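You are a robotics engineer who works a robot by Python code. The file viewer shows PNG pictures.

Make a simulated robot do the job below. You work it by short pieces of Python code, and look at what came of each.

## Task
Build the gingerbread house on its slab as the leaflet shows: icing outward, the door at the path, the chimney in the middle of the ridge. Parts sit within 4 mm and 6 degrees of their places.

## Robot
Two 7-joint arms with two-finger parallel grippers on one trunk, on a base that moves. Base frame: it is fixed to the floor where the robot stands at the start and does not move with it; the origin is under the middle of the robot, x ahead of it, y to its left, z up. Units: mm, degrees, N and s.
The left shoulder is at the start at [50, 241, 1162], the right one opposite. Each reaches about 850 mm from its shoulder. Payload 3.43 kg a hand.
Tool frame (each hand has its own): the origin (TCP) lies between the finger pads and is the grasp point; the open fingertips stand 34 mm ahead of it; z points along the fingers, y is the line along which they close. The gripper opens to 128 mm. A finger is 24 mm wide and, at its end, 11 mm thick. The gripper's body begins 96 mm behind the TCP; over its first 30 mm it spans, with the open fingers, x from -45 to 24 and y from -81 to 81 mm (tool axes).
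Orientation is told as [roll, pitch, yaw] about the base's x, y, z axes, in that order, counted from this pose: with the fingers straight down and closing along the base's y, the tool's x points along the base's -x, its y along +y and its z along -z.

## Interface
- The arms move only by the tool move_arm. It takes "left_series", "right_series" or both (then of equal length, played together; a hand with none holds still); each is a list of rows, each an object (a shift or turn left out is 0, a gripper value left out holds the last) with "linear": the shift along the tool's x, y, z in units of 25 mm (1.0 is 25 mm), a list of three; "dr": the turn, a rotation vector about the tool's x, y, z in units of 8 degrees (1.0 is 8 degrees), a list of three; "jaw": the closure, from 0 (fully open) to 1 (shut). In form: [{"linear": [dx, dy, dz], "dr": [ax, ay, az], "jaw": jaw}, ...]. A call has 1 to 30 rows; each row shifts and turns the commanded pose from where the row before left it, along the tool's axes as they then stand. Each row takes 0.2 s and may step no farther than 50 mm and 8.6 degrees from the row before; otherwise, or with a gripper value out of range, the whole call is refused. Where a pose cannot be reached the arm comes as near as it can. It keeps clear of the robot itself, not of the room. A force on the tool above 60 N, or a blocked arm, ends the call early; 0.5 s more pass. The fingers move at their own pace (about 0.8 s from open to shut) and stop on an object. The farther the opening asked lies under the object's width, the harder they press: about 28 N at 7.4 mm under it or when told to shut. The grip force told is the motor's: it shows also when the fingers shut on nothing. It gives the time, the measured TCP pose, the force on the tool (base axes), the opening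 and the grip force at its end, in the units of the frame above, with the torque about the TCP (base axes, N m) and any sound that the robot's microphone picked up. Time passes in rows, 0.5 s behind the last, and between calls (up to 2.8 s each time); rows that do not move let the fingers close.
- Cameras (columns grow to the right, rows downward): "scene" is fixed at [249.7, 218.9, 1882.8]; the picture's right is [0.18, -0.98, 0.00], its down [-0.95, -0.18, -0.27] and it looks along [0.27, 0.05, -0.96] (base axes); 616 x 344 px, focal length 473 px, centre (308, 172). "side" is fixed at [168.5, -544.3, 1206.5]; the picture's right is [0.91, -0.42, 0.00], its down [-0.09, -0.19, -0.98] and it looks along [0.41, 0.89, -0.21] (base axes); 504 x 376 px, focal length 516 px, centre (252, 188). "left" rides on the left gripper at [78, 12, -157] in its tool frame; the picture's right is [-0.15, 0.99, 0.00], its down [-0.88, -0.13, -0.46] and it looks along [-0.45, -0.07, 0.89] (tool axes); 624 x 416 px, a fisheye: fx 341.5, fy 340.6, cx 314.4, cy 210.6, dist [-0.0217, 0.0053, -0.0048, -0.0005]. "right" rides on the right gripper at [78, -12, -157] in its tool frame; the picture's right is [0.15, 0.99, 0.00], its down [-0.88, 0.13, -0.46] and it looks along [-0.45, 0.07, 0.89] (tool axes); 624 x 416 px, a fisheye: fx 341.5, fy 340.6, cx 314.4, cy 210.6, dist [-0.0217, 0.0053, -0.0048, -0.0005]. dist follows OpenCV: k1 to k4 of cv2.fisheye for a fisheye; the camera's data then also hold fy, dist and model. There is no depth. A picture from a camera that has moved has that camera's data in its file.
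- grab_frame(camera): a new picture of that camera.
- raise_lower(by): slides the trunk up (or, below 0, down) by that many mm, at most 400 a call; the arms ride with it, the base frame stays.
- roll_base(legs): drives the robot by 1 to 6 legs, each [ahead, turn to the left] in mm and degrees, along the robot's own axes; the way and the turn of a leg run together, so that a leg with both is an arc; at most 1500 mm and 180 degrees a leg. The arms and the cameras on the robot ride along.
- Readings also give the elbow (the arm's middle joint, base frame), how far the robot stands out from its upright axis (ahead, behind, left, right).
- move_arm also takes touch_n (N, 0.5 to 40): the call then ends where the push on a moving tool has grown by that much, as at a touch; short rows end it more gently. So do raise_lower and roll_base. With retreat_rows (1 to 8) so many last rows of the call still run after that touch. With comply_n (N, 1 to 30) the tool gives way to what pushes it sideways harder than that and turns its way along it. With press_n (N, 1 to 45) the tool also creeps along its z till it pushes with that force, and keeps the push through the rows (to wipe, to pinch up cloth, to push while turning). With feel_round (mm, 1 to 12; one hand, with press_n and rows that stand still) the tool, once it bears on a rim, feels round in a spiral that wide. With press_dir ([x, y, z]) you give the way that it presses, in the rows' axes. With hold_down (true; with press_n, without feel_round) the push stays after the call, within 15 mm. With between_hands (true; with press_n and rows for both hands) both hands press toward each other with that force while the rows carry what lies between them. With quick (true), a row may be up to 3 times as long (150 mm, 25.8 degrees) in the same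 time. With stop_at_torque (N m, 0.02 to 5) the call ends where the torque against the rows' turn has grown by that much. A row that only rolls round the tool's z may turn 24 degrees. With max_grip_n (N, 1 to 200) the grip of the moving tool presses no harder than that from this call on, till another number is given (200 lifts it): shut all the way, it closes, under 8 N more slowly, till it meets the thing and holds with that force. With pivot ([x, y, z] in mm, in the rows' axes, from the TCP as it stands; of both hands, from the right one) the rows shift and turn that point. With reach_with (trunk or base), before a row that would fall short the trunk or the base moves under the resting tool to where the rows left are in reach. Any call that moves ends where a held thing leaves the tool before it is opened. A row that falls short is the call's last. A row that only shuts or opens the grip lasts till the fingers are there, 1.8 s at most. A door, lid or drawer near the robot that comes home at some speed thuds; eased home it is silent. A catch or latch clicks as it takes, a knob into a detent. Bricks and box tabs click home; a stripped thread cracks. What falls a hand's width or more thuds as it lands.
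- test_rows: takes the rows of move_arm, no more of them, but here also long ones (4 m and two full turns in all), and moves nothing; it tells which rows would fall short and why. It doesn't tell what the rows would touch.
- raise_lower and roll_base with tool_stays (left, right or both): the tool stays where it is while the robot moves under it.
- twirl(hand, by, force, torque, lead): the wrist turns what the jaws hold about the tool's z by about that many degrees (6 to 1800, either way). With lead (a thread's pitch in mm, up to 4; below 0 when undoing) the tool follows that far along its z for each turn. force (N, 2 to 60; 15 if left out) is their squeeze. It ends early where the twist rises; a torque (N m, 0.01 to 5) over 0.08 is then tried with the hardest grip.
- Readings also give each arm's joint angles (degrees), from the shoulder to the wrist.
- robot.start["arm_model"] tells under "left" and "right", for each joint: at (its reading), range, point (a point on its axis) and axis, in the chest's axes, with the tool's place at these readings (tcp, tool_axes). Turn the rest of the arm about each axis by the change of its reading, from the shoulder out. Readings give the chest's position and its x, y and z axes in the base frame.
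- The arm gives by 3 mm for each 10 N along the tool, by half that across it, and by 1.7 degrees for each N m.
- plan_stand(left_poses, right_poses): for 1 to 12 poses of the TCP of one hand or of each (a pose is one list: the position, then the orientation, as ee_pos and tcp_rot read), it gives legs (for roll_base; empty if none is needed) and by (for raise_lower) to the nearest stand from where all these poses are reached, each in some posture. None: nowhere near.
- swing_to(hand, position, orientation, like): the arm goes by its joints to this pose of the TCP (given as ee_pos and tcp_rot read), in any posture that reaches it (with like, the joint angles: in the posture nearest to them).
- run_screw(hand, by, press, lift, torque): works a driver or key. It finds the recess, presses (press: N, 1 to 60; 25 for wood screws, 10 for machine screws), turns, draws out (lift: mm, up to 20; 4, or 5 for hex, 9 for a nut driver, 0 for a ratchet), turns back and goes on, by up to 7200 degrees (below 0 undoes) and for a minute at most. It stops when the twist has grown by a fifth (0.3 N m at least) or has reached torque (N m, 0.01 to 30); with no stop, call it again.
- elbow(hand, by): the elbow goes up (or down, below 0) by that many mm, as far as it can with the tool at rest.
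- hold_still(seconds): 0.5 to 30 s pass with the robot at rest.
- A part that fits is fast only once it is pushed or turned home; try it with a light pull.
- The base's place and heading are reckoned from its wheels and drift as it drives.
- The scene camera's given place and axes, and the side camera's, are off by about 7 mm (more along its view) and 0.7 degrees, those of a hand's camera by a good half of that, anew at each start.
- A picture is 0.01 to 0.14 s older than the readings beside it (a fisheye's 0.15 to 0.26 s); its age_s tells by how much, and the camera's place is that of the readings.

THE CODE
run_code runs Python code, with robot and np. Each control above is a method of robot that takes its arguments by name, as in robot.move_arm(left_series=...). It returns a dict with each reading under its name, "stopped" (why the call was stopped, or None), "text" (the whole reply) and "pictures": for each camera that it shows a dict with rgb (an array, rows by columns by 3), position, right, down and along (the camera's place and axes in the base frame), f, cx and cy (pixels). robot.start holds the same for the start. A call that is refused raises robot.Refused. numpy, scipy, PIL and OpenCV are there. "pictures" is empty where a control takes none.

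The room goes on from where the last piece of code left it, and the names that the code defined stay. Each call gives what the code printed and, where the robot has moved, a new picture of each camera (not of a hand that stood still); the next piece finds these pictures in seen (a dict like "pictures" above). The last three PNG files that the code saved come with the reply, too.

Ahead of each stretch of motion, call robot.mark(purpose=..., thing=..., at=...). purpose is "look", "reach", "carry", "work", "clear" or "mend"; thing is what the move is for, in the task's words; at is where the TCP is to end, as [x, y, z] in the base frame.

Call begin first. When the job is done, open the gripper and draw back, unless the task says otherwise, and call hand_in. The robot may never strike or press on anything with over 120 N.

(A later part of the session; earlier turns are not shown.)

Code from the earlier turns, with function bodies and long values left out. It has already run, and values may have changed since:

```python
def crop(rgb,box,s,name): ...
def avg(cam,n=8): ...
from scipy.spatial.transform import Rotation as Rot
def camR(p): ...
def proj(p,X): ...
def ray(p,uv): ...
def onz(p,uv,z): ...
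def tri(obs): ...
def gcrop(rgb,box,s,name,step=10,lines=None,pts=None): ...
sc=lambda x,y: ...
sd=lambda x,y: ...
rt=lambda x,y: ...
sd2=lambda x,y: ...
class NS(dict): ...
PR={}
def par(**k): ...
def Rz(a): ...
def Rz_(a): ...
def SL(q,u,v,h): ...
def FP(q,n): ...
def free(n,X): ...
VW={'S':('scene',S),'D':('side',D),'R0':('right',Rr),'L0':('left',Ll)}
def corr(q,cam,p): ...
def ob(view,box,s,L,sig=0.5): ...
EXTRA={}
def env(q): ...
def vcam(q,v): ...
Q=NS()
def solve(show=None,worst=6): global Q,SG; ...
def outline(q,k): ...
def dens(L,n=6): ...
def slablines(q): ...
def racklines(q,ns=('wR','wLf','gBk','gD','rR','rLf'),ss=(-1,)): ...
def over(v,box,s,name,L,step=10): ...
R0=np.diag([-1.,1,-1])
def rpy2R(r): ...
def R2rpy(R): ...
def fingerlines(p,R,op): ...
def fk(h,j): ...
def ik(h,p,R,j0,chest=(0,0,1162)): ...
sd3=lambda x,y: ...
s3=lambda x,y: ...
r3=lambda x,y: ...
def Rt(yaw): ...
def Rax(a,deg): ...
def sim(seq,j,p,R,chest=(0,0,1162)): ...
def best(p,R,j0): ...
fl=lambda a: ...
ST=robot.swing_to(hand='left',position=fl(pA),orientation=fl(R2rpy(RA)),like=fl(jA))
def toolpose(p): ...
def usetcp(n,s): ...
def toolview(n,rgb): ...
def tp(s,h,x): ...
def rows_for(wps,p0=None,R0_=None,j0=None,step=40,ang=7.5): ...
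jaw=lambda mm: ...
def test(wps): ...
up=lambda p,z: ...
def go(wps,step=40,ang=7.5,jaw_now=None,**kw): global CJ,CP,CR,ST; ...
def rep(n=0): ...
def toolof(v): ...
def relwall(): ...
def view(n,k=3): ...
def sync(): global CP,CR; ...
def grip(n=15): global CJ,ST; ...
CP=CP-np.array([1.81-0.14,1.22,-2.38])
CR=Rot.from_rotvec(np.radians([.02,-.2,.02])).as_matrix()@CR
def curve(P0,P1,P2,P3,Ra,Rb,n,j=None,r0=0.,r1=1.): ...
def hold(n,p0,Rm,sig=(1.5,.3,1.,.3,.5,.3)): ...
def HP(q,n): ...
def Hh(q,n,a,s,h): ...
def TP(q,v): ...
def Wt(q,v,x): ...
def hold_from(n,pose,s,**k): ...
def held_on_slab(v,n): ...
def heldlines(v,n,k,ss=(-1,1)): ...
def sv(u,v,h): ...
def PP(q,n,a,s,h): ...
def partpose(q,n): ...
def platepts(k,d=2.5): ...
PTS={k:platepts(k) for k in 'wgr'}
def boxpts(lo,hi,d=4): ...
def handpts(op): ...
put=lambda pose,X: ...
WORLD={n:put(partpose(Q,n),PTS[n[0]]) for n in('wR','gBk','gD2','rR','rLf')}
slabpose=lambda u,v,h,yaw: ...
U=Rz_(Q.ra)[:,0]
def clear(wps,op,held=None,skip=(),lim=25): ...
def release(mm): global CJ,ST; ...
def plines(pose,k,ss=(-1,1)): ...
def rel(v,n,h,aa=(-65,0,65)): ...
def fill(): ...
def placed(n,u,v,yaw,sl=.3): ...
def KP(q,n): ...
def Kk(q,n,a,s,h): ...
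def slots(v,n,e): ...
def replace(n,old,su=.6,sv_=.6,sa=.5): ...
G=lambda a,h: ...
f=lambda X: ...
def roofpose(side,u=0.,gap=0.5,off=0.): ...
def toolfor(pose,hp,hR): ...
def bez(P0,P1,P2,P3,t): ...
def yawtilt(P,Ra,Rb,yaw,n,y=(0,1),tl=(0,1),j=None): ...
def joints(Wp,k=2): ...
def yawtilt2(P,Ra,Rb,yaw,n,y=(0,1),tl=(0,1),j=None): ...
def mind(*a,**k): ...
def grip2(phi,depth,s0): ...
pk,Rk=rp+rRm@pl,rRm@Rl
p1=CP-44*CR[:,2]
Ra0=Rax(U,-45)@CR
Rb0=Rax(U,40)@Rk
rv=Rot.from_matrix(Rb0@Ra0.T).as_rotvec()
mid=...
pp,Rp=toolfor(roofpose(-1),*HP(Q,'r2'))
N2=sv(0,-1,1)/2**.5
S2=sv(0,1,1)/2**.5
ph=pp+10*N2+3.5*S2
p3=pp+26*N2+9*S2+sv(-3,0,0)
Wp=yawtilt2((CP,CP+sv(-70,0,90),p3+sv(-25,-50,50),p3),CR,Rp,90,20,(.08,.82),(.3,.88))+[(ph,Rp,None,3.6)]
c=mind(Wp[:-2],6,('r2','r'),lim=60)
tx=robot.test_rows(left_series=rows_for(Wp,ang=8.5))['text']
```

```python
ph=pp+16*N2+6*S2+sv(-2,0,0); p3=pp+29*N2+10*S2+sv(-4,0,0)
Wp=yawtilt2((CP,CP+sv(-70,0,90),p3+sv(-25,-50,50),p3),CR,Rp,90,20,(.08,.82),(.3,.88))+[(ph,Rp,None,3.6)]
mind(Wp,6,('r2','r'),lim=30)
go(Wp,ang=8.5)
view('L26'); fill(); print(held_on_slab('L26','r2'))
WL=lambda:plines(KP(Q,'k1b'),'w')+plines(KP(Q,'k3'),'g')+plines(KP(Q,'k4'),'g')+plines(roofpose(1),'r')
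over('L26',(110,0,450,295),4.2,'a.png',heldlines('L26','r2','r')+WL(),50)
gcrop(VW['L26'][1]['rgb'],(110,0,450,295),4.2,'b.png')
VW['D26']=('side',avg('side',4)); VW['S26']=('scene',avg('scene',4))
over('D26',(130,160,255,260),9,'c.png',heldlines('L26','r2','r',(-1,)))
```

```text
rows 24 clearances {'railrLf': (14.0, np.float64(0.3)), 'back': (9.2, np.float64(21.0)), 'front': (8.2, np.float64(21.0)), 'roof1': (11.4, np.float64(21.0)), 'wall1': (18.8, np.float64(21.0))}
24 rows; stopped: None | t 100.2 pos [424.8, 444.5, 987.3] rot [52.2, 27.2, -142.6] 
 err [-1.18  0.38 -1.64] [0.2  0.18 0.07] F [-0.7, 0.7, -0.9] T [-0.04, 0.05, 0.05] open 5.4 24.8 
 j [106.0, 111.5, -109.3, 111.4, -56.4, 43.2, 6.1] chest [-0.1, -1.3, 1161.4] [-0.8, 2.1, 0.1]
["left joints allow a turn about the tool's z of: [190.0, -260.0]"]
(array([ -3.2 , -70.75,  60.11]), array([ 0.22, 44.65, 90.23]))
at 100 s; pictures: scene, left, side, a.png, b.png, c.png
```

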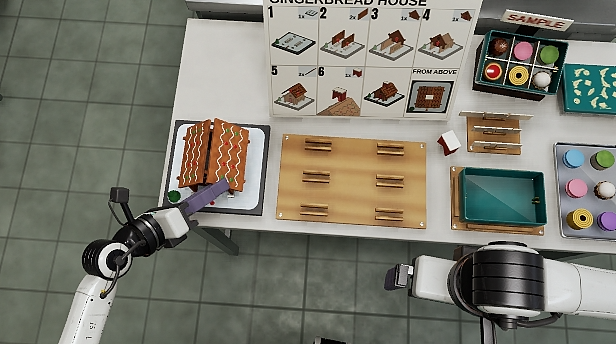

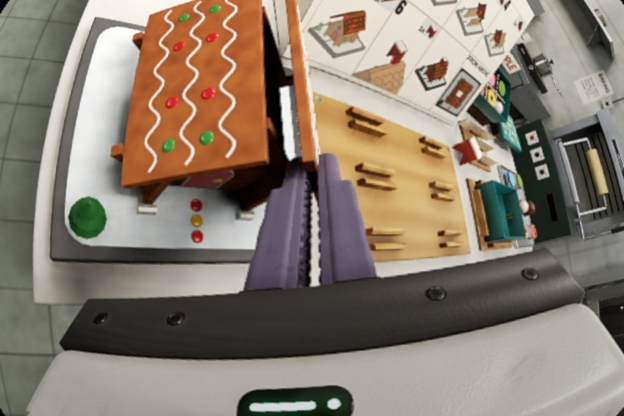

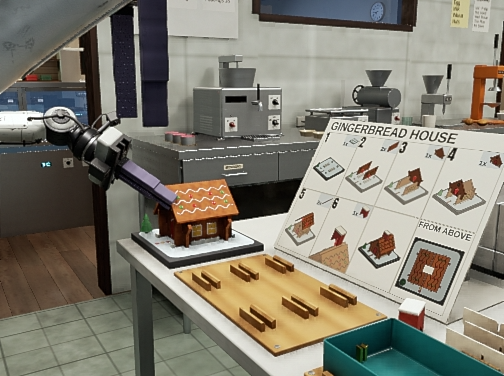

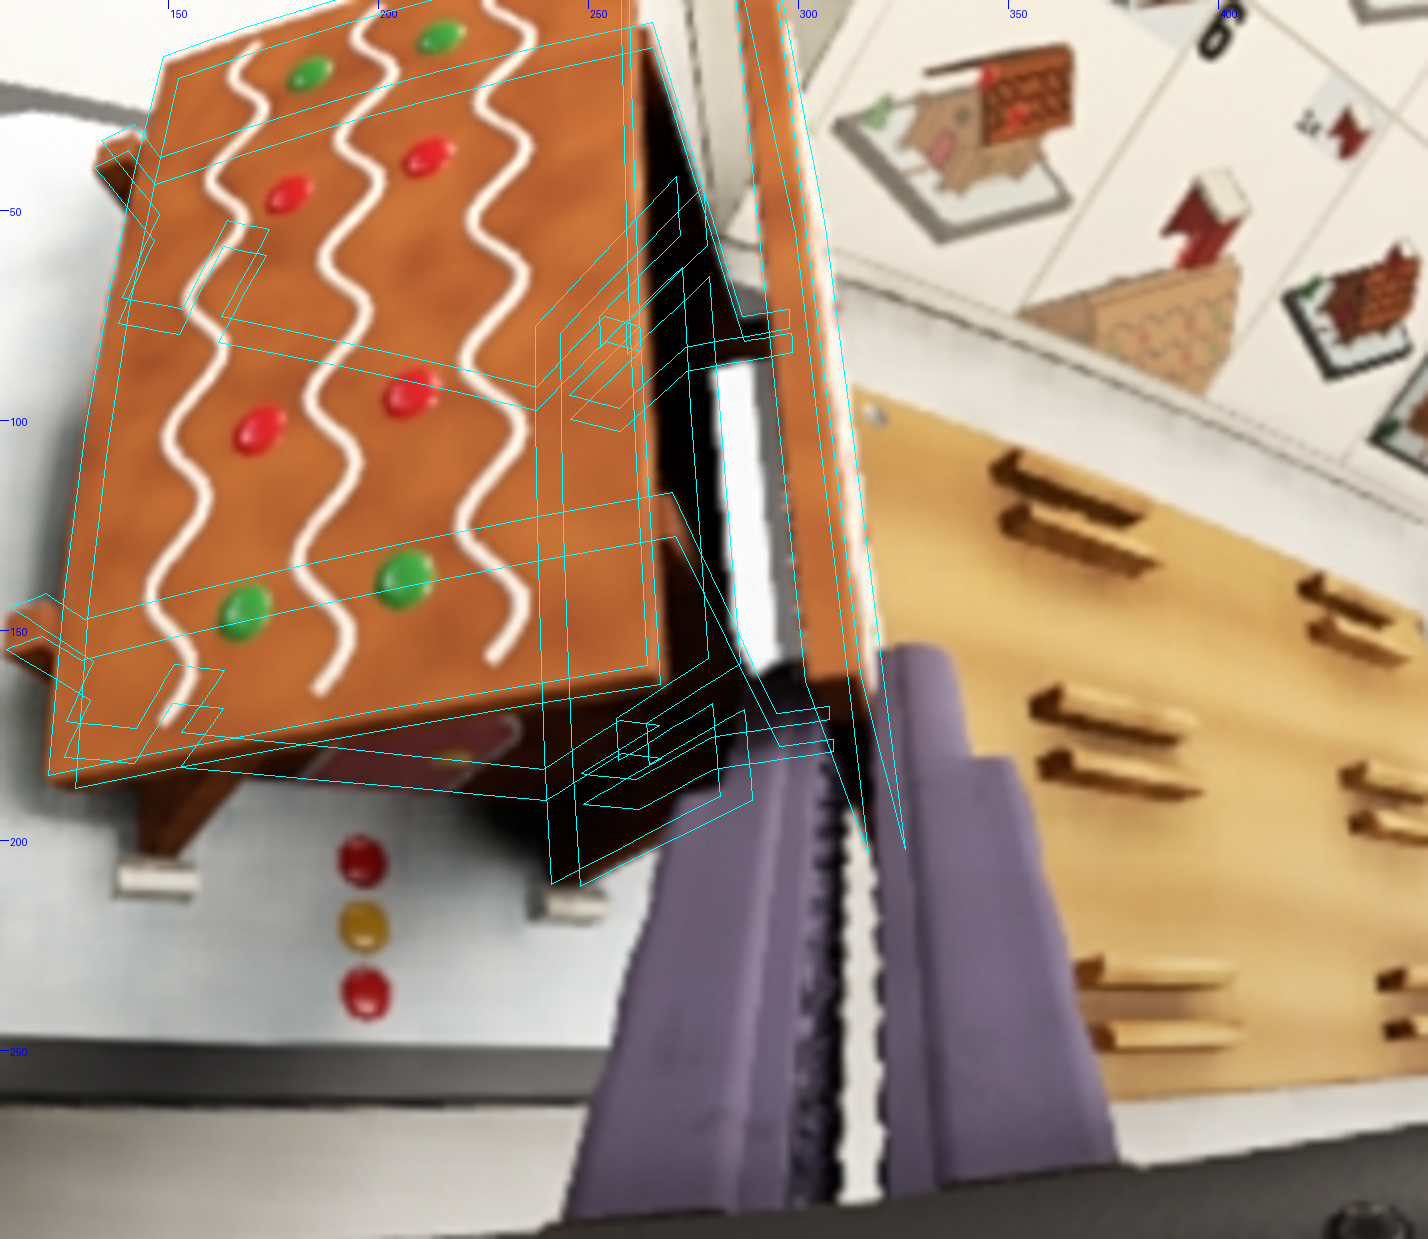

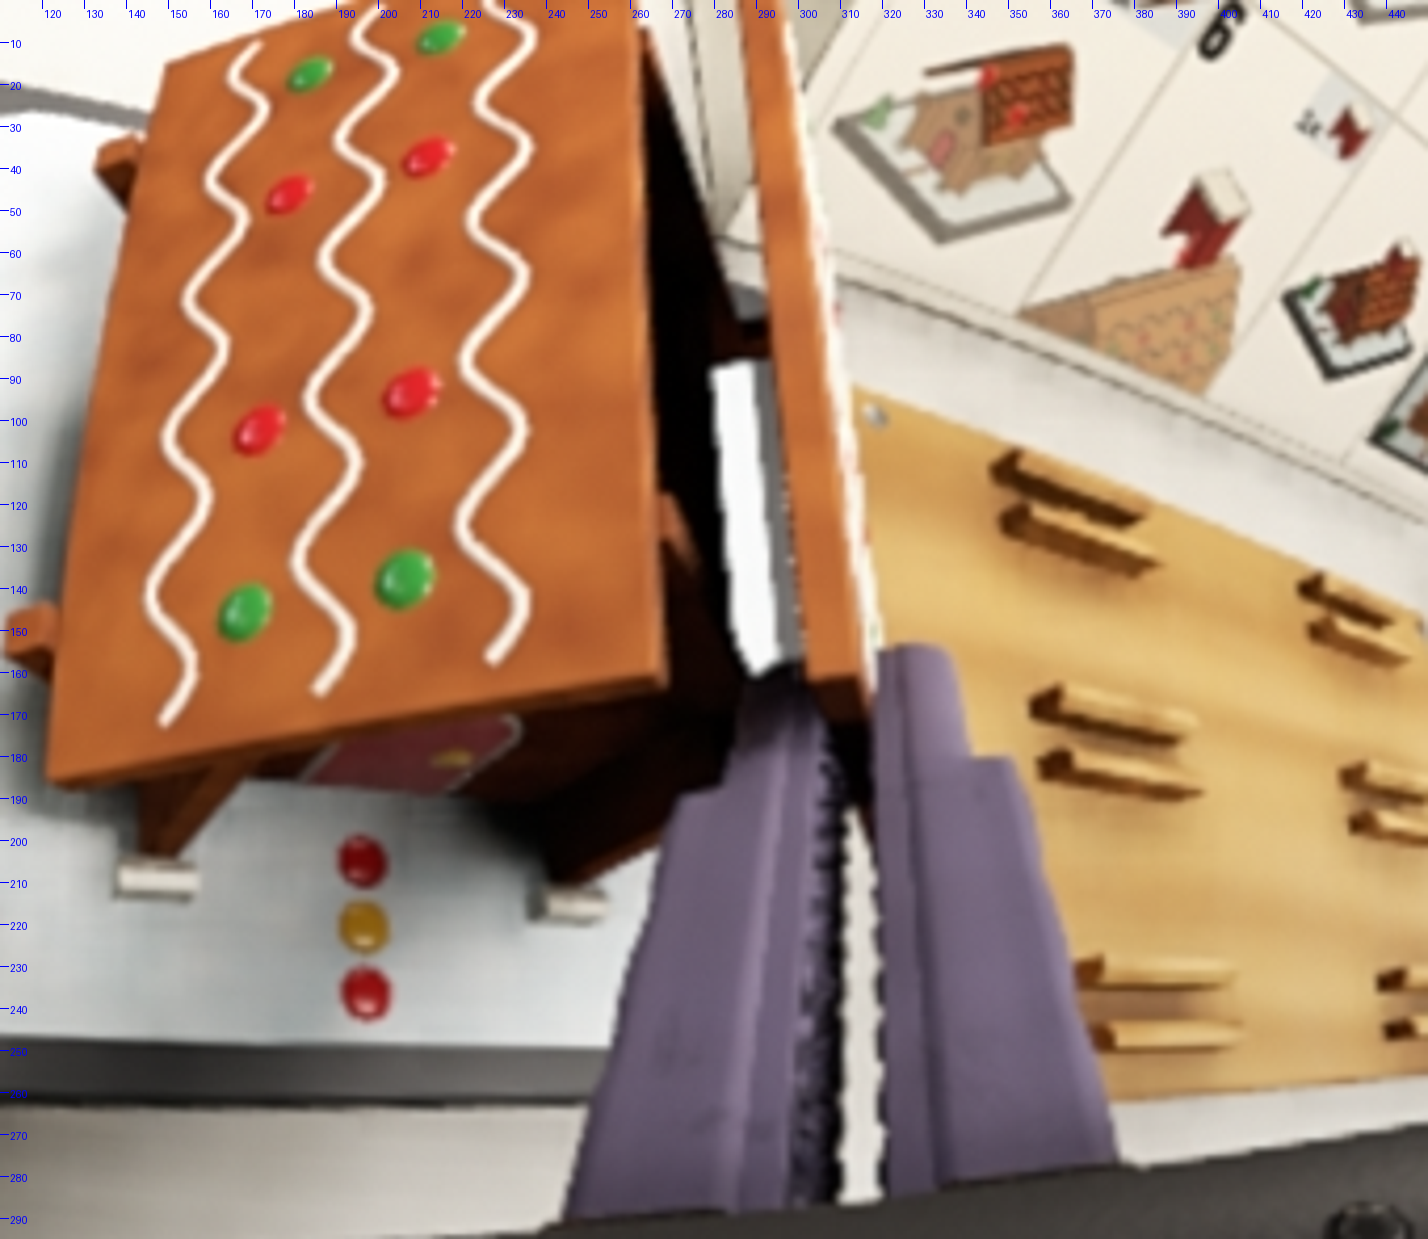

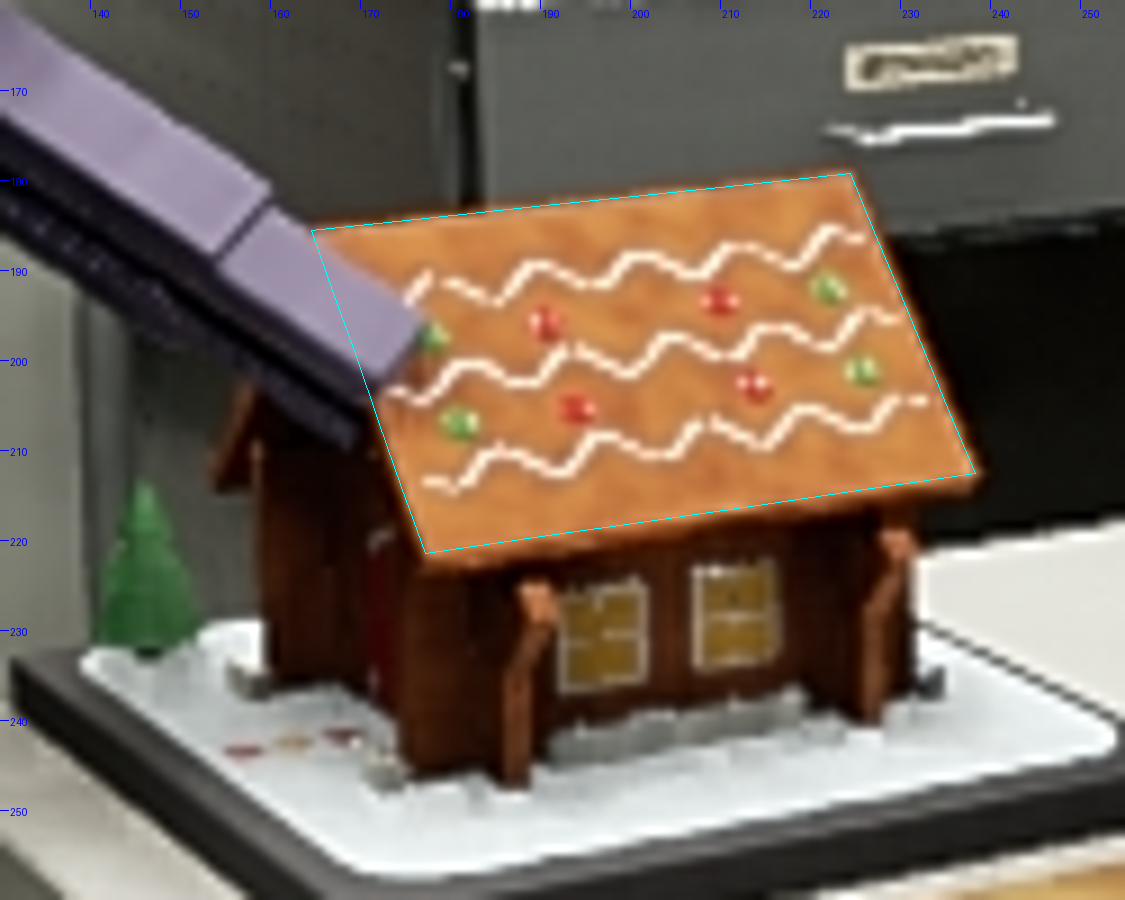

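```python
placed('k5',0,63.6,-90); PR['k5_l']=(44.85,.3); PR['k5_z']=(44.8,1); PR['k5_p']=(0,.3); fill()
ob('L26',(110,0),4.2,[("K('k5',-rL,-1,0)",45,781),("K('k5',-rL,-1,rW)",650,674),("K('k5',-rL,1,rW)",667,688),("K('k5',rL,-1,0)",166,63),("B(d2,0,.5)",362,861),("B(d1,0,.5)",364,927),("B(d0,0,.5)",366,993),("K('k4',0,1,gH)",672,492),("K('k3',0,-1,gH)",650,25),("K('k4',gea,-1,geh)",3,653),("K('k3',-gea,1,geh)",94,172)])
ob('D',(130,160),9,[("W('L26',H('r2',rL,-1,rW))",312,227),("W('L26',H('r2',-rL,-1,rW))",853,171),("W('L26',H('r2',-rL,-1,0))",982,473),("W('L26',H('r2',rL,-1,0))",428,553)])
solve(['r2','L26','k3','k4','k5'],4)
print(held_on_slab('L26','r2'),'cmd-based',f(CP+CR@HP(Q,'r2')[0]),'target',f(roofpose(-1)[0]))
print('notches',f(Kk(Q,'k4',-Q.gna,0,Q.gnh)),f(Kk(Q,'k3',Q.gna,0,Q.gnh)))
print([f(Wt(Q,'L26',Hh(Q,'r2',a,1,h))) for h in(0,Q.rW) for a in(45,-45)])
print('finger corner',f(Wt(Q,'L26',[12,-3,34])))
```

```text
rms {'S': 0.25, 'D': 0.31, 'R0': 0.38, 'L0': 0.28, 'L1': 0.33, 'T': 0.45, 'L2': 0.27, 'L4': 0.44, 'L6': 0.44, 'L8': 0.5, 'L9': 0.26, 'L10': 0.24, 'L11': 0.29, 'L13': 0.35, 'L14': 0.31, 'L15': 0.35, 'L17': 0.29, 'L18': 0.24, 'L19': 0.15, 'L21': 0.24, 'L22': 0.28, 'L23': 0.2, 'L26': 0.37}
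   L8 B(rl,-ry+rg,rh) [ 1.   -1.67]
   L8 B(-rl,-ry+rg,rh) [ 0.6  -1.84]
   D W('L4',[0,fty,fz]) [ 0.41 -1.58]
   L4 P('wR',wL,-1,0) [-1.38 -0.86]
k3_u=44.89±0.27; k3_v=-1.25±0.18; k3_a=180.54±0.13; k3_l=0.25±0.18; k3_z=-0.01±0.10; k3_p=0.01±0.05; k4_u=-44.94±0.33; k4_v=-0.73±0.20; k4_a=0.57±0.18; k4_l=-0.10±0.20; k4_z=0.02±0.10; k4_p=0.00±0.05; r2_h0=0.03±0.33; r2_h1=0.10±0.21; r2_h2=0.12±0.66; r2_h3=0.01±0.34; r2_h4=-0.07±0.37; r2_h5=0.10±0.34; L26_e0=0.11±0.44; L26_e1=-0.33±0.45; L26_e2=0.08±0.43; L26_e3=-0.07±0.09; L26_e4=-0.08±0.09; L26_e5=0.03±0.09; k5_u=-0.75±0.46; k5_v=62.68±0.36; k5_a=-90.55±0.36; k5_l=44.83±0.27; k5_z=45.69±0.66; k5_p=-0.28±0.27
(array([ -2.82, -71.53,  60.75]), array([ 0.11, 44.65, 90.09])) cmd-based [ -2.   -71.83  62.35] target [ -0.   -64.46  46.99]
notches [-44.4  -62.78  44.39] [ 45.29 -63.28  44.38]
[array([-47.83, -69.26,  58.56]), array([ 42.17, -69.25,  58.44]), array([-47.75,  -9.77, 118.77]), array([ 42.25,  -9.76, 118.65])]
finger corner [-54.65 -31.72  96.68]
at 100 s; pictures: none, as the robot has not moved
```

```python
c0=CP.copy(); Rn=Rz_(-0.2)@CR
go([(c0+sv(1.9,6.3,-9.5),Rn,None,2.2),(c0+sv(1.9,6.7,-12.5),Rn,None,1.2),(c0+sv(1.9,6.7,-15.2),Rn,None,.7)],touch_n=3.5)
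view('L27'); fill(); print(held_on_slab('L27','r2'))
gcrop(VW['L27'][1]['rgb'],(110,0,450,295),4.2,'b.png')
VW['D27']=('side',avg('side',4)); VW['S27']=('scene',avg('scene',4))
over('D27',(130,160,255,260),9,'c.png',plines(roofpose(-1),'r',(-1,)))
over('S27',(158,105,278,222),9,'a.png',plines(roofpose(-1),'r',(-1,))+plines(roofpose(1),'r',(-1,)))
```

```text
13 rows; stopped: stopped in row 13 (left hand): the force on the tool changed by as much as was asked; the commanded pose now lies on the row's line, as far along as the tool got | t 103.5 pos [425.5, 449.8, 975.4] rot [52.9, 27.3, -142.3] 
 err [-1.59 -1.19  1.66] [-0.23 -0.28  0.25] F [-0.9, 0.7, 1.0] T [-0.01, -0.01, -0.01] open 5.4 24.0 
 j [106.5, 111.2, -112.3, 109.2, -53.5, 42.1, 1.5] chest [-0.2, -1.3, 1161.4] [-0.8, 2.1, 0.1]
["left joints allow a turn about the tool's z of: [180.0, -260.0]", "stopped in row 13 (left hand): the force on the tool changed by as much as was asked; the commanded pose now lies on the row's line, as far along as the tool got"]
(array([ -1.55, -66.29,  49.41]), array([-0.36, 45.06, 89.7 ]))
at 103 s; pictures: scene, left, side, b.png, c.png, a.png
```

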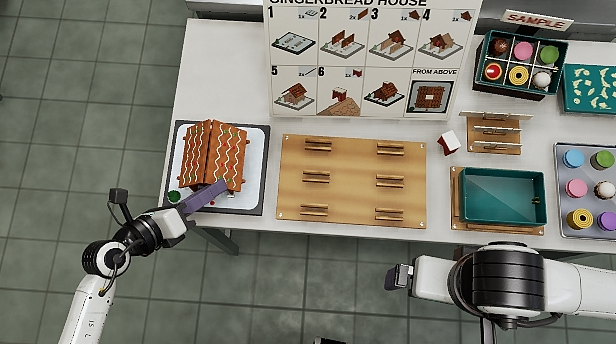

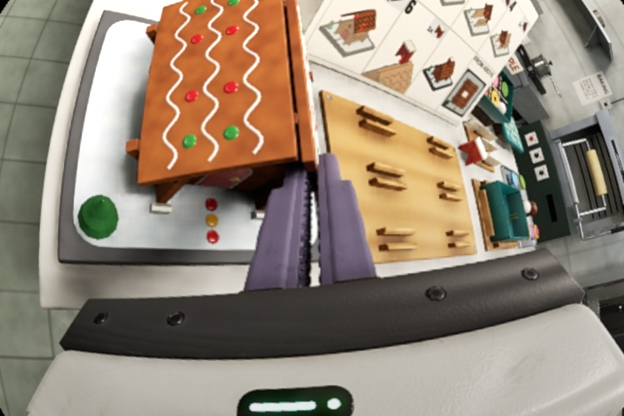

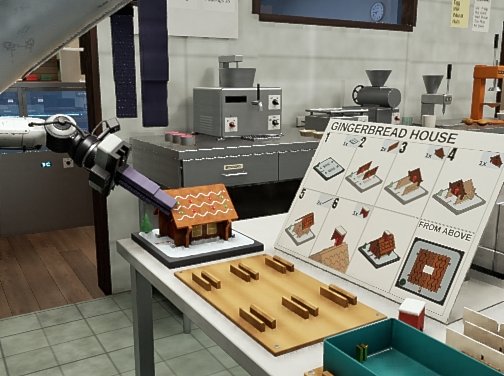

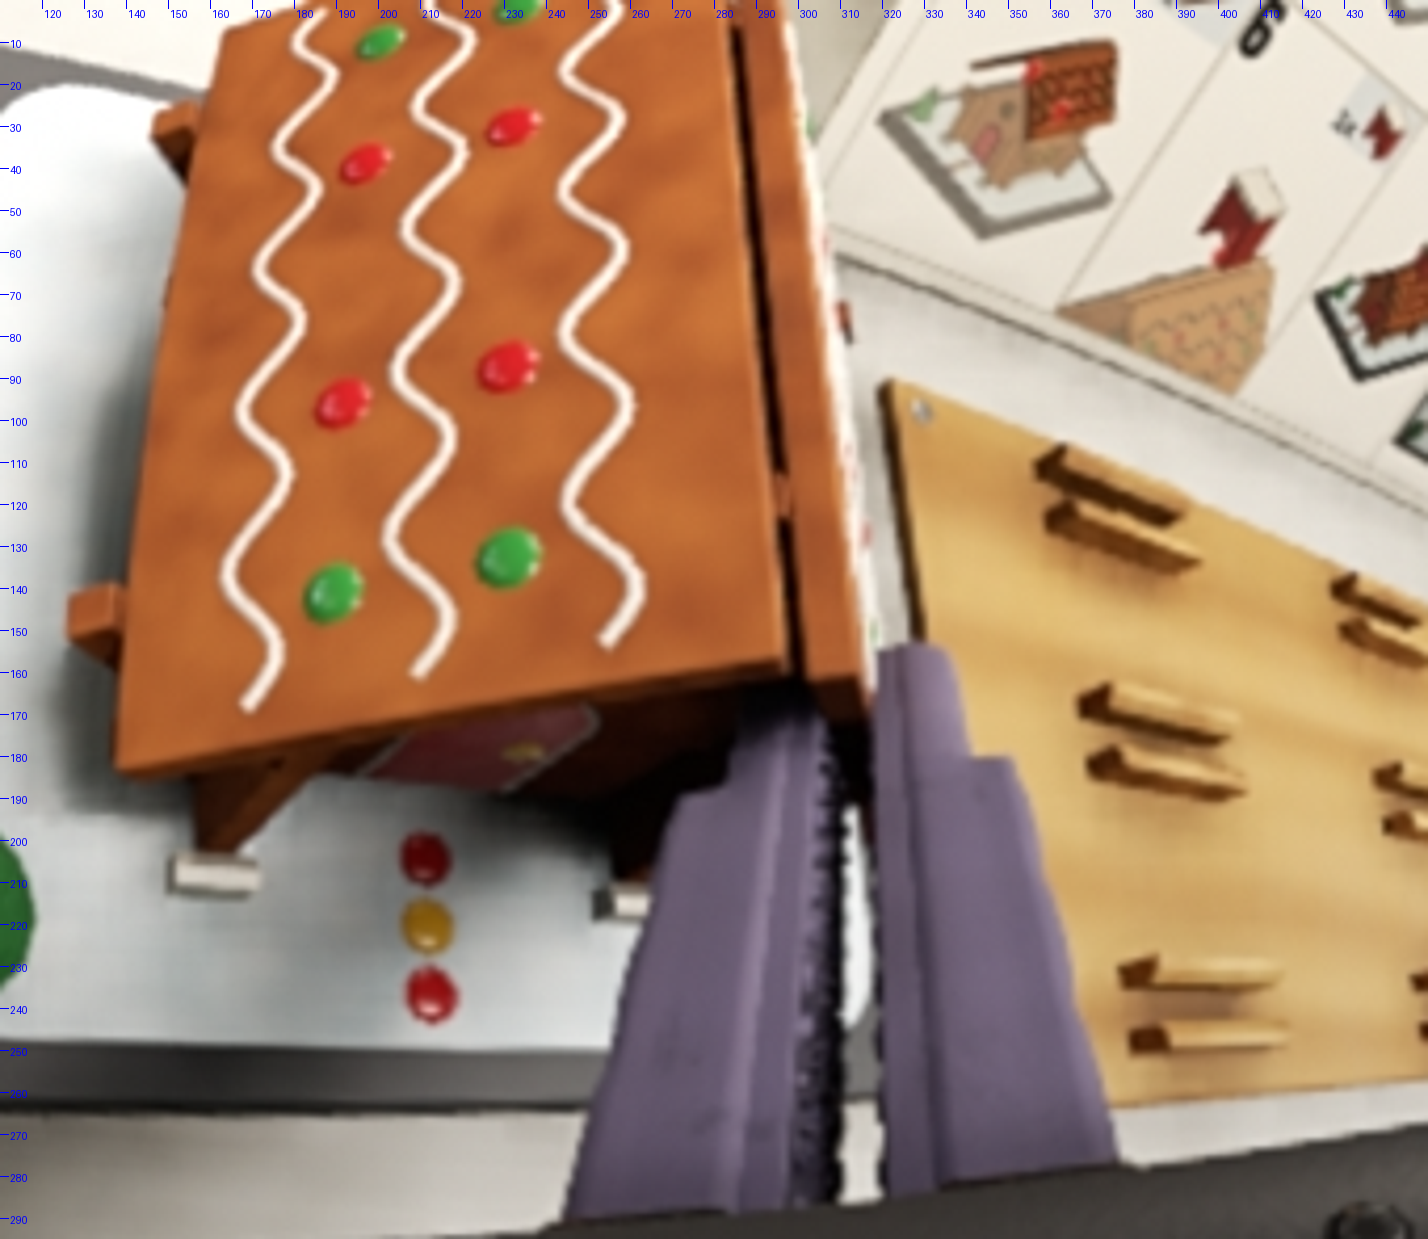

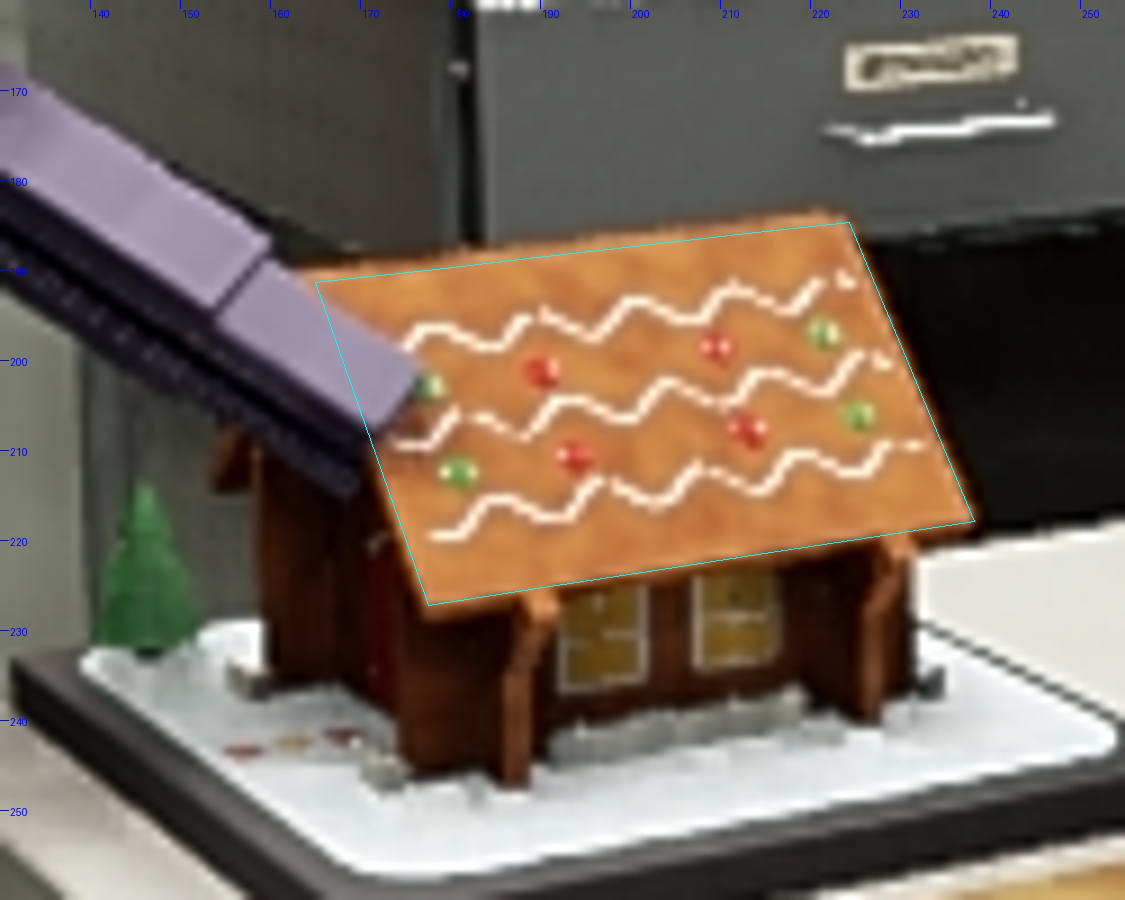

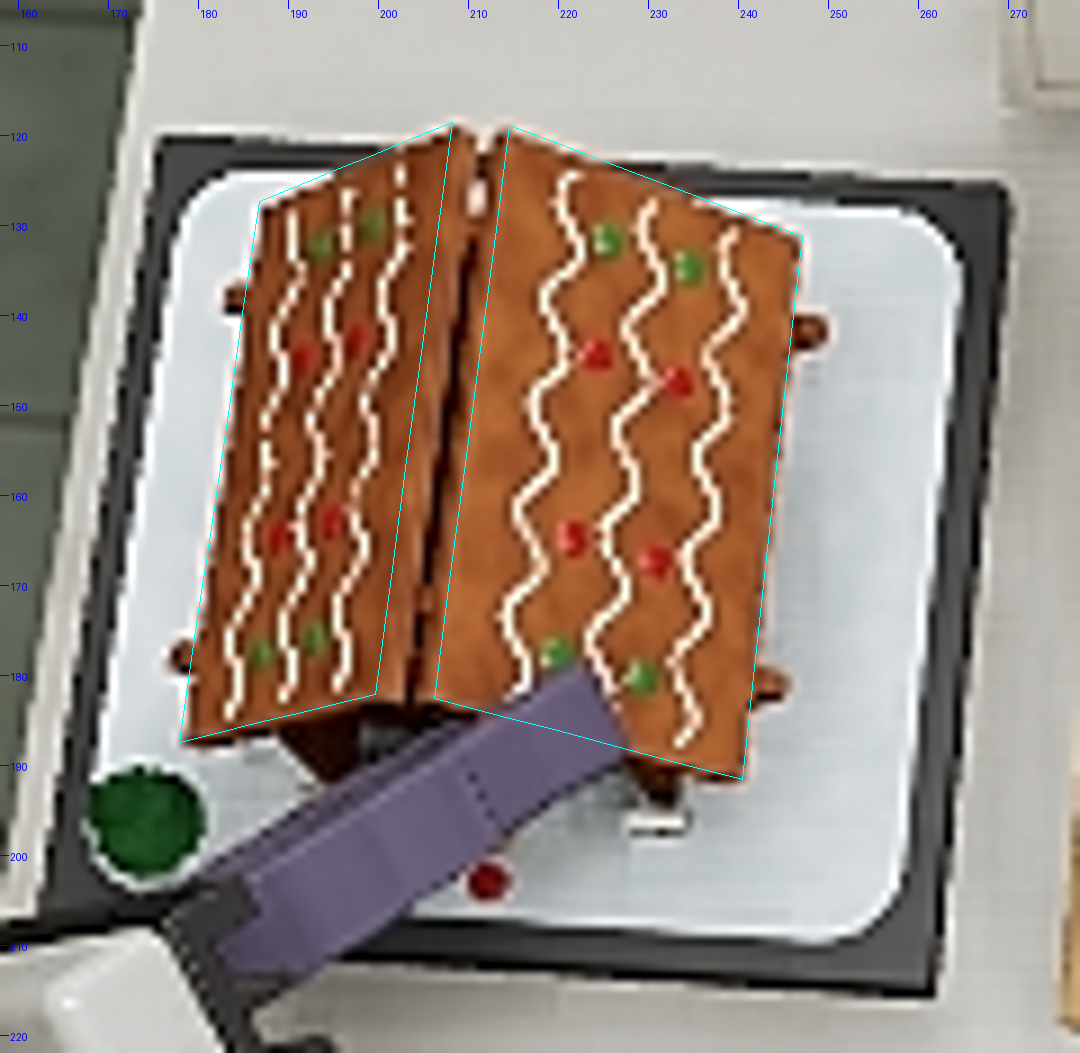

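```python
ob('L27',(110,0),4.2,[("K('k5',-rL,-1,0)",114,770),("K('k5',-rL,-1,rW)",780,657),("K('k5',rL,-1,0)",223,30),("B(d2,0,.5)",425,858),("B(d1,0,.5)",428,926),("B(d0,0,.5)",431,995),("K('k4',gea,-1,geh)",68,641),("K('k3',-gea,1,geh)",150,138)])
solve(['r2','L27','k5'],2)
print(held_on_slab('L27','r2'),'cmd-based',f(CP+CR@HP(Q,'r2')[0]),'target',f(roofpose(-1)[0]))
for a,k,sg in((45,'k4',-1),(-45,'k3',1)):
    n0=Kk(Q,k,sg*Q.gna,0,Q.gnh); ap=Kk(Q,k,0,0,Q.gH); s=(ap-n0)/np.linalg.norm(ap-n0); n=np.cross(sv(1,0,0),s)
    print(k,[ (round(float((Wt(Q,'L27',Hh(Q,'r2',a,1,h))-n0)@s),2),round(float((Wt(Q,'L27',Hh(Q,'r2',a,1,h))-n0)@n),2)) for h in(0,Q.rW)])
print('finger corner',f(Wt(Q,'L27',[12,-3,34])),f(Wt(Q,'L27',[12,-14,34])))
```

```text
rms {'S': 0.25, 'D': 0.31, 'R0': 0.38, 'L0': 0.29, 'L1': 0.33, 'T': 0.46, 'L2': 0.27, 'L4': 0.44, 'L6': 0.44, 'L8': 0.5, 'L9': 0.26, 'L10': 0.24, 'L11': 0.29, 'L13': 0.35, 'L14': 0.31, 'L15': 0.35, 'L17': 0.3, 'L18': 0.24, 'L19': 0.15, 'L21': 0.25, 'L22': 0.28, 'L23': 0.2, 'L26': 0.36, 'L27': 0.3}
   L8 B(rl,-ry+rg,rh) [ 1.01 -1.67]
   L8 B(-rl,-ry+rg,rh) [ 0.61 -1.83]
r2_h0=-0.03±0.33; r2_h1=0.10±0.21; r2_h2=0.20±0.66; r2_h3=-0.00±0.34; r2_h4=-0.08±0.37; r2_h5=0.10±0.34; k5_u=-1.14±0.40; k5_v=62.81±0.29; k5_a=-90.61±0.29; k5_l=44.88±0.26; k5_z=46.29±0.58; k5_p=-0.33±0.24; L27_e0=0.65±0.43; L27_e1=1.75±0.50; L27_e2=-0.75±0.50; L27_e3=0.03±0.09; L27_e4=0.01±0.08; L27_e5=0.01±0.09
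(array([ -0.66, -64.48,  48.34]), array([-0.34, 45.04, 89.7 ])) cmd-based [ -0.25 -65.39  46.93] target [  0.   -64.42  47.1 ]
k4 [(1.49, 0.48), (86.17, 0.12)]
k3 [(2.0, 0.51), (86.68, 0.17)]
finger corner [-52.64 -24.3   83.78] [-52.61 -16.54  75.99]
at 103 s; pictures: none, as the robot has not moved
```

```python
CP[2]+=1.0
go([(CP+sv(0,-0.4,-1.3),CR,None,.5)])
view('L28'); fill()
gcrop(VW['L28'][1]['rgb'],(110,0,450,295),4.2,'b.png')
par(c_x=653,c_y=-28,c_a=(34,5),cl=20.5,cw=13.6,chh=43,cbl=19,cbw=12,cn=(19,4))
def Cc(q,a,b,h): return np.array([q.c_x,q.c_y,q.zt])+Rz_(q.c_a)@np.array([a,b,h])
EXTRA['C']=Cc
ob('S',(352,122),12,[("C(cl,cw,chh)",1074,152),("C(cl,-cw,chh)",1205,95),("C(-cl,-cw,chh)",1313,283),("C(-cl,cw,chh)",1180,346),("C(cbl,cbw,0)",1019,234),("C(-cbl,cbw,0)",1119,410)])
ob('D',(280,115),6,[("C(cl,cw,chh)",758,1098),("C(cl,-cw,chh)",878,1115),("C(-cl,-cw,chh)",835,1186),("C(-cl,cw,chh)",708,1163)])
ob('R0',(232,188),8,[("C(cl,cw,chh)",250,975),("C(-cl,-cw,chh)",58,885),("C(-cl,cw,chh)",155,847),("C(-cbl,cbw,0)",180,735),("C(cbl,cbw,0)",268,843),("C(-cbl,-cbw,0)",95,765)])
ob('L6',(240,0),4.5,[("C(-cbl,cbw,0)",1049,1105),("C(cbl,cbw,0)",1186,1020),("C(0,cbw,cn)",1153,1097)],.7)
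ob('L19',(130,0),4.2,[("C(cbl,cbw,0)",506,51),("C(cl,cw,chh)",443,32)],.7)
solve(['c','zt'],4)
```

```text
3 rows; stopped: None | t 104.2 pos [425.3, 449.8, 975.2] rot [52.9, 27.5, -142.3] 
 err [-1.84 -0.79  1.76] [-0.11 -0.44  0.25] F [-1.2, 0.0, 4.1] T [0.02, -0.1, -0.02] open 5.4 24.4 
 j [106.6, 111.3, -112.5, 109.2, -53.3, 41.9, 1.0] chest [-0.4, -1.5, 1161.4] [-0.8, 2.1, 0.1]
["left joints allow a turn about the tool's z of: [180.0, -260.0]"]
rms {'S': 0.24, 'D': 0.31, 'R0': 0.39, 'L0': 0.28, 'L1': 0.33, 'T': 0.46, 'L2': 0.28, 'L4': 0.44, 'L6': 0.45, 'L8': 0.5, 'L9': 0.26, 'L10': 0.24, 'L11': 0.29, 'L13': 0.35, 'L14': 0.31, 'L15': 0.36, 'L17': 0.3, 'L18': 0.24, 'L19': 0.27, 'L21': 0.25, 'L22': 0.28, 'L23': 0.2, 'L26': 0.36, 'L27': 0.31}
   L8 B(rl,-ry+rg,rh) [ 1.   -1.67]
   L8 B(-rl,-ry+rg,rh) [ 0.61 -1.84]
   L4 P('wR',wL,-1,0) [-1.4  -0.87]
   D W('L4',[0,fty,fz]) [ 0.39 -1.53]
zt=860.12±0.66; c_x=652.68±0.54; c_y=-28.06±0.55; c_a=34.54±0.57; cl=20.84±0.32; cw=13.63±0.26; chh=43.41±0.65; cbl=19.29±0.33; cbw=12.78±0.44; cn=16.73±1.29
at 104 s; pictures: scene, side, b.png
```

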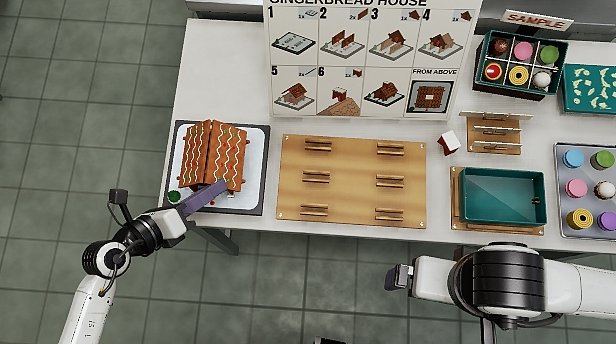

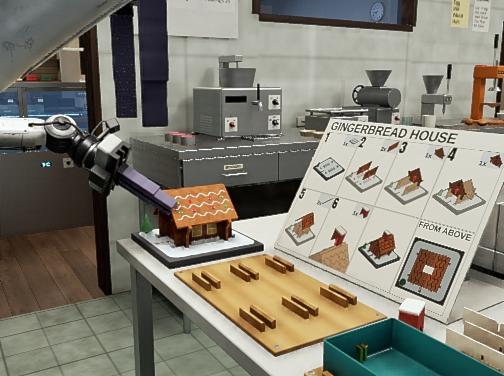

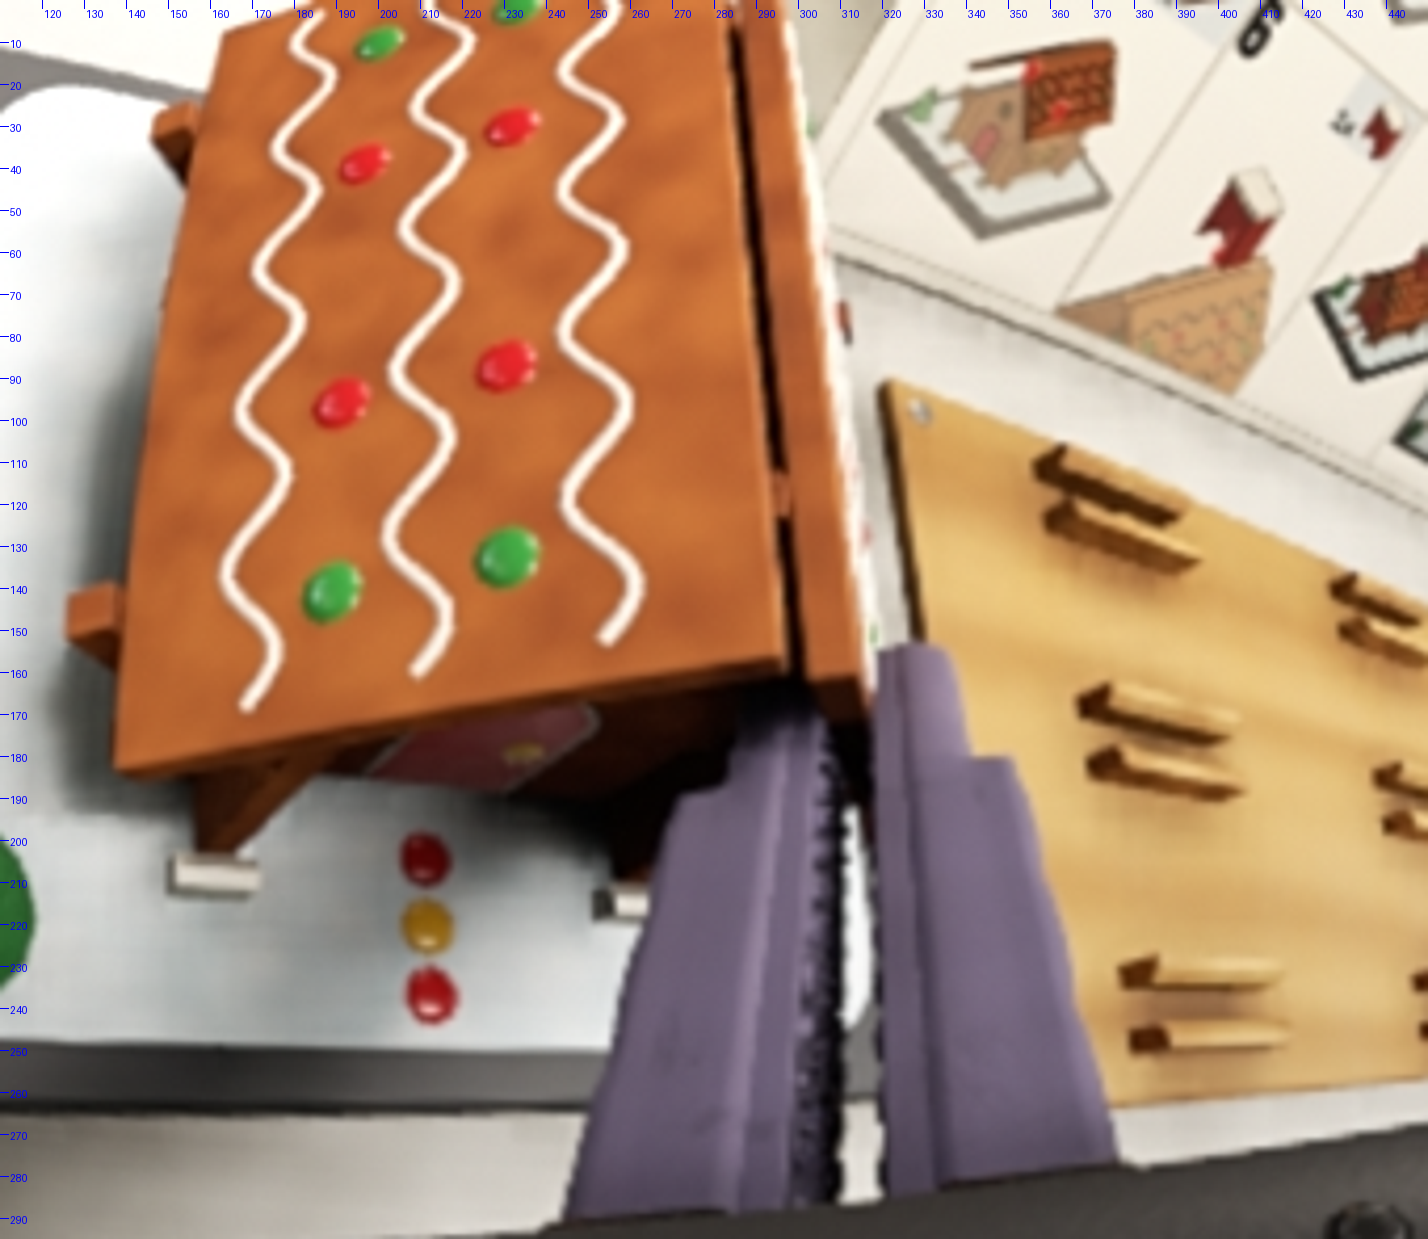

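```python
WORLD['roof1']=put(KP(Q,'k5'),PTS['r']); p_,R_=TP(Q,'L27'); hp,hR=HP(Q,'r2'); WORLD['roof2']=put((p_+R_@hp,R_@hR),PTS['r'])
Sc,Dc=vcam(Q,'S'),vcam(Q,'D')
tr,e=tri([(Sc,np.array([464.5,167.])),(Dc,np.array([392.5,318.5]))]); print('tray corner',tr,e)
cd,e=tri([(Sc,np.array([473,142.])),(Dc,np.array([446,328.5]))]); print('card',cd,e)
cd2,e=tri([(Sc,np.array([460,113.5])),(Dc,np.array([464,307.5]))]); print('card2',cd2,e)
WORLD['tray']=put((up(tr,Q.zt),Rz_(Q.ra)),boxpts((-125,-180,0),(0,0,tr[2]-Q.zt),5))
WORLD['cards']=np.r_[put((up(cd,Q.zt),Rz_(Q.ra)),boxpts((0,-110,0),(60,0,55),5)),put((up(cd2,Q.zt),Rz_(Q.ra)),boxpts((0,-150,0),(3,0,55),5))]
cp=(Cc(Q,0,0,0),Rz_(Q.c_a)); b=boxpts((-Q.cbl,-Q.cbw,0),(Q.cbl,Q.cbw,Q.chh),2); b[:,2]=np.maximum(b[:,2],Q.cbl-abs(b[:,0])-1); PTS['c']=np.r_[b,boxpts((-Q.cl,-Q.cw,Q.chh-3),(Q.cl,Q.cw,Q.chh),2)]; WORLD['chim']=put(cp,PTS['c'])
Rk=cp[1]@Rax([1,0,0],-25)@Rz_(90)@R0; pk=Cc(Q,0,-4,20)-33.5*Rk[:,2]
p1=CP-24*CR[:,2]+sv(-16,0,0); p3=pk+[0,0,56]
Ra0=Rax(U,40)@Rz_(-90)@Rax(U,45)@CR
mid=curve(p1,p1+sv(-35,-25,25),p3+[-70,90,50],p3,CR,Rk,18)
mid=[(w[0],w[1],jaw(20+46*np.clip((i-5)/8,0,1)),49) for i,w in enumerate(mid)]
Wp=[(p1,CR,None,10)]+mid+[(pk+[0,0,42],Rk,None,5)]
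mind(Wp[:7],20,lim=50); 
sCP,sCR=CP,CR; CP,CR=Wp[6][0],Wp[6][1]; mind(Wp[7:]+[(pk,Rk,None)],66,lim=70); CP,CR=sCP,sCR
print(len(rows_for(Wp,ang=8.5)),robot.test_rows(left_series=rows_for(Wp+[(pk,Rk,None,45)],ang=8.5))['text']); joints(Wp+[(pk,Rk)])
```

```text
tray corner [592.94 -59.98 910.1 ] [array([-0.3,  0.3]), array([ 0.7, -0.3])]
card [663.3  -79.64 890.17] [array([ 0.2, -0.2]), array([-0.5,  0.2])]
card2 [727.99 -45.29 891.78] [array([ 0.9, -0.9]), array([-1.9,  0.7])]
rows 10 clearances {'wall1': (14.8, np.float64(0.1)), 'wall2': (40.9, np.float64(0.1)), 'front': (8.6, np.float64(0.1)), 'roof1': (11.6, np.float64(0.1)), 'roof2': (6.6, np.float64(0.1))}
rows 17 clearances {'wall1': (61.7, np.float64(0.2)), 'front': (54.4, np.float64(0.2)), 'roof1': (59.3, np.float64(0.2)), 'roof2': (51.0, np.float64(0.2)), 'railrR': (65.3, np.float64(9.2)), 'chim': (12.2, np.float64(14.0)), 'tray': (19.9, np.float64(14.0)), 'cards': (35.7, np.float64(13.5)), 'leaflet': (28.0, np.float64(14.0))}
25 every row is in reach
[ 106.  117. -108.  112.  -54.   48.    1.] 0.0 [ -69.  525. 1122.] [ 229.  569. 1114.]
[ 105.  115. -105.  114.  -56.   51.   -1.] 0.0 [ -60.  529. 1126.] [ 239.  555. 1131.]
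[ 105.  110. -104.  117.  -61.   51.    1.] 0.0 [ -34.  539. 1135.] [ 266.  519. 1146.]
[ 104.  100. -103.  120.  -68.   49.    7.] 0.0 [  15.  550. 1149.] [ 304.  466. 1160.]
[ 104.   86. -103.  120.  -75.   48.   15.] 0.0 [  90.  549. 1168.] [ 351.  400. 1172.]
[ 104.   69. -103.  115.  -80.   47.   20.] 0.0 [ 176.  524. 1189.] [ 403.  327. 1181.]
[ 104.   52. -103.  104.  -81.   49.   20.] 0.0 [ 253.  472. 1206.] [ 456.  252. 1187.]
[ 102.   35. -102.   89.  -79.   52.   13.] 0.0 [ 310.  404. 1211.] [ 508.  179. 1189.]
[  99.   20. -100.   71.  -76.   57.    1.] 0.0 [ 345.  330. 1205.] [ 553.  114. 1187.]
[ 96.   6. -99.  50. -74.  63. -14.] 0.0 [ 359.  254. 1191.] [ 590.   62. 1180.]
[  91.    6. -101.   50.  -76.   58.  -14.] 0.0 [ 360.  252. 1163.] [ 590.   62. 1124.]
at 104 s; pictures: scene, side
```

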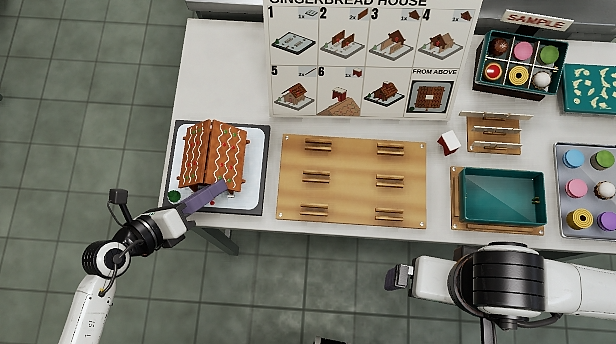

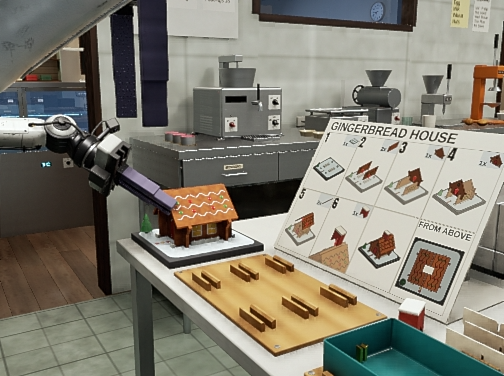

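```python
robot.mark(purpose='clear',thing='second roof plate',at=fl(p1))
release(20)
robot.mark(purpose='reach',thing='chimney',at=fl(pk))
go(Wp,ang=8.5)
view('L29'); fill()
def clines(pose):
    q=Q; L=[[(a*q.cl,b*q.cw,q.chh) for a,b in[(1,1),(1,-1),(-1,-1),(-1,1),(1,1)]]]+[[(q.cbl,s*q.cbw,q.chh),(q.cbl,s*q.cbw,0),(0,s*q.cbw,q.cn),(-q.cbl,s*q.cbw,0),(-q.cbl,s*q.cbw,q.chh)] for s in(-1,1)]
    return [put(pose,np.array(l)) for l in L]
over('L29',(220,60,420,260),6,'a.png',clines(cp))
VW['D29']=('side',avg('side',4)); VW['S29']=('scene',avg('scene',4))
over('D29',(130,160,255,260),9,'c.png',plines(roofpose(-1),'r',(-1,)))
over('S29',(158,105,278,222),9,'b.png',plines(roofpose(-1),'r',(-1,))+plines(roofpose(1),'r',(-1,)))
```

```text
1 rows; stopped: None | t 105.4 pos [425.0, 449.8, 975.1] rot [52.9, 27.5, -142.3] 
 err [-2.14 -0.79  1.66] [-0.11 -0.44  0.25] F [0.3, 0.5, 0.3] T [-0.02, 0.03, 0.0] open 20.2 0.0 
 j [106.5, 111.4, -112.4, 109.3, -53.3, 41.9, 1.0] chest [-0.1, -1.3, 1161.4] [-0.8, 2.1, 0.1]
["left joints allow a turn about the tool's z of: [180.0, -260.0]"]
25 rows; stopped: None | t 110.8 pos [645.7, -21.5, 951.6] rot [-0.2, 24.9, 124.4] 
 err [-1.22 -1.81 -0.88] [ 0.19 -0.09 -0.06] F [0.4, -0.7, 1.4] T [-0.01, 0.0, 0.0] open 66.5 0.1 
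 j [94.5, 6.2, -99.2, 50.9, -75.7, 61.7, -13.1] chest [-0.1, -1.3, 1161.1] [-0.8, 2.1, 0.1]
["left joints allow a turn about the tool's z of: [160.0, -190.0]"]
at 111 s; pictures: scene, left, side, a.png, c.png, b.png
```

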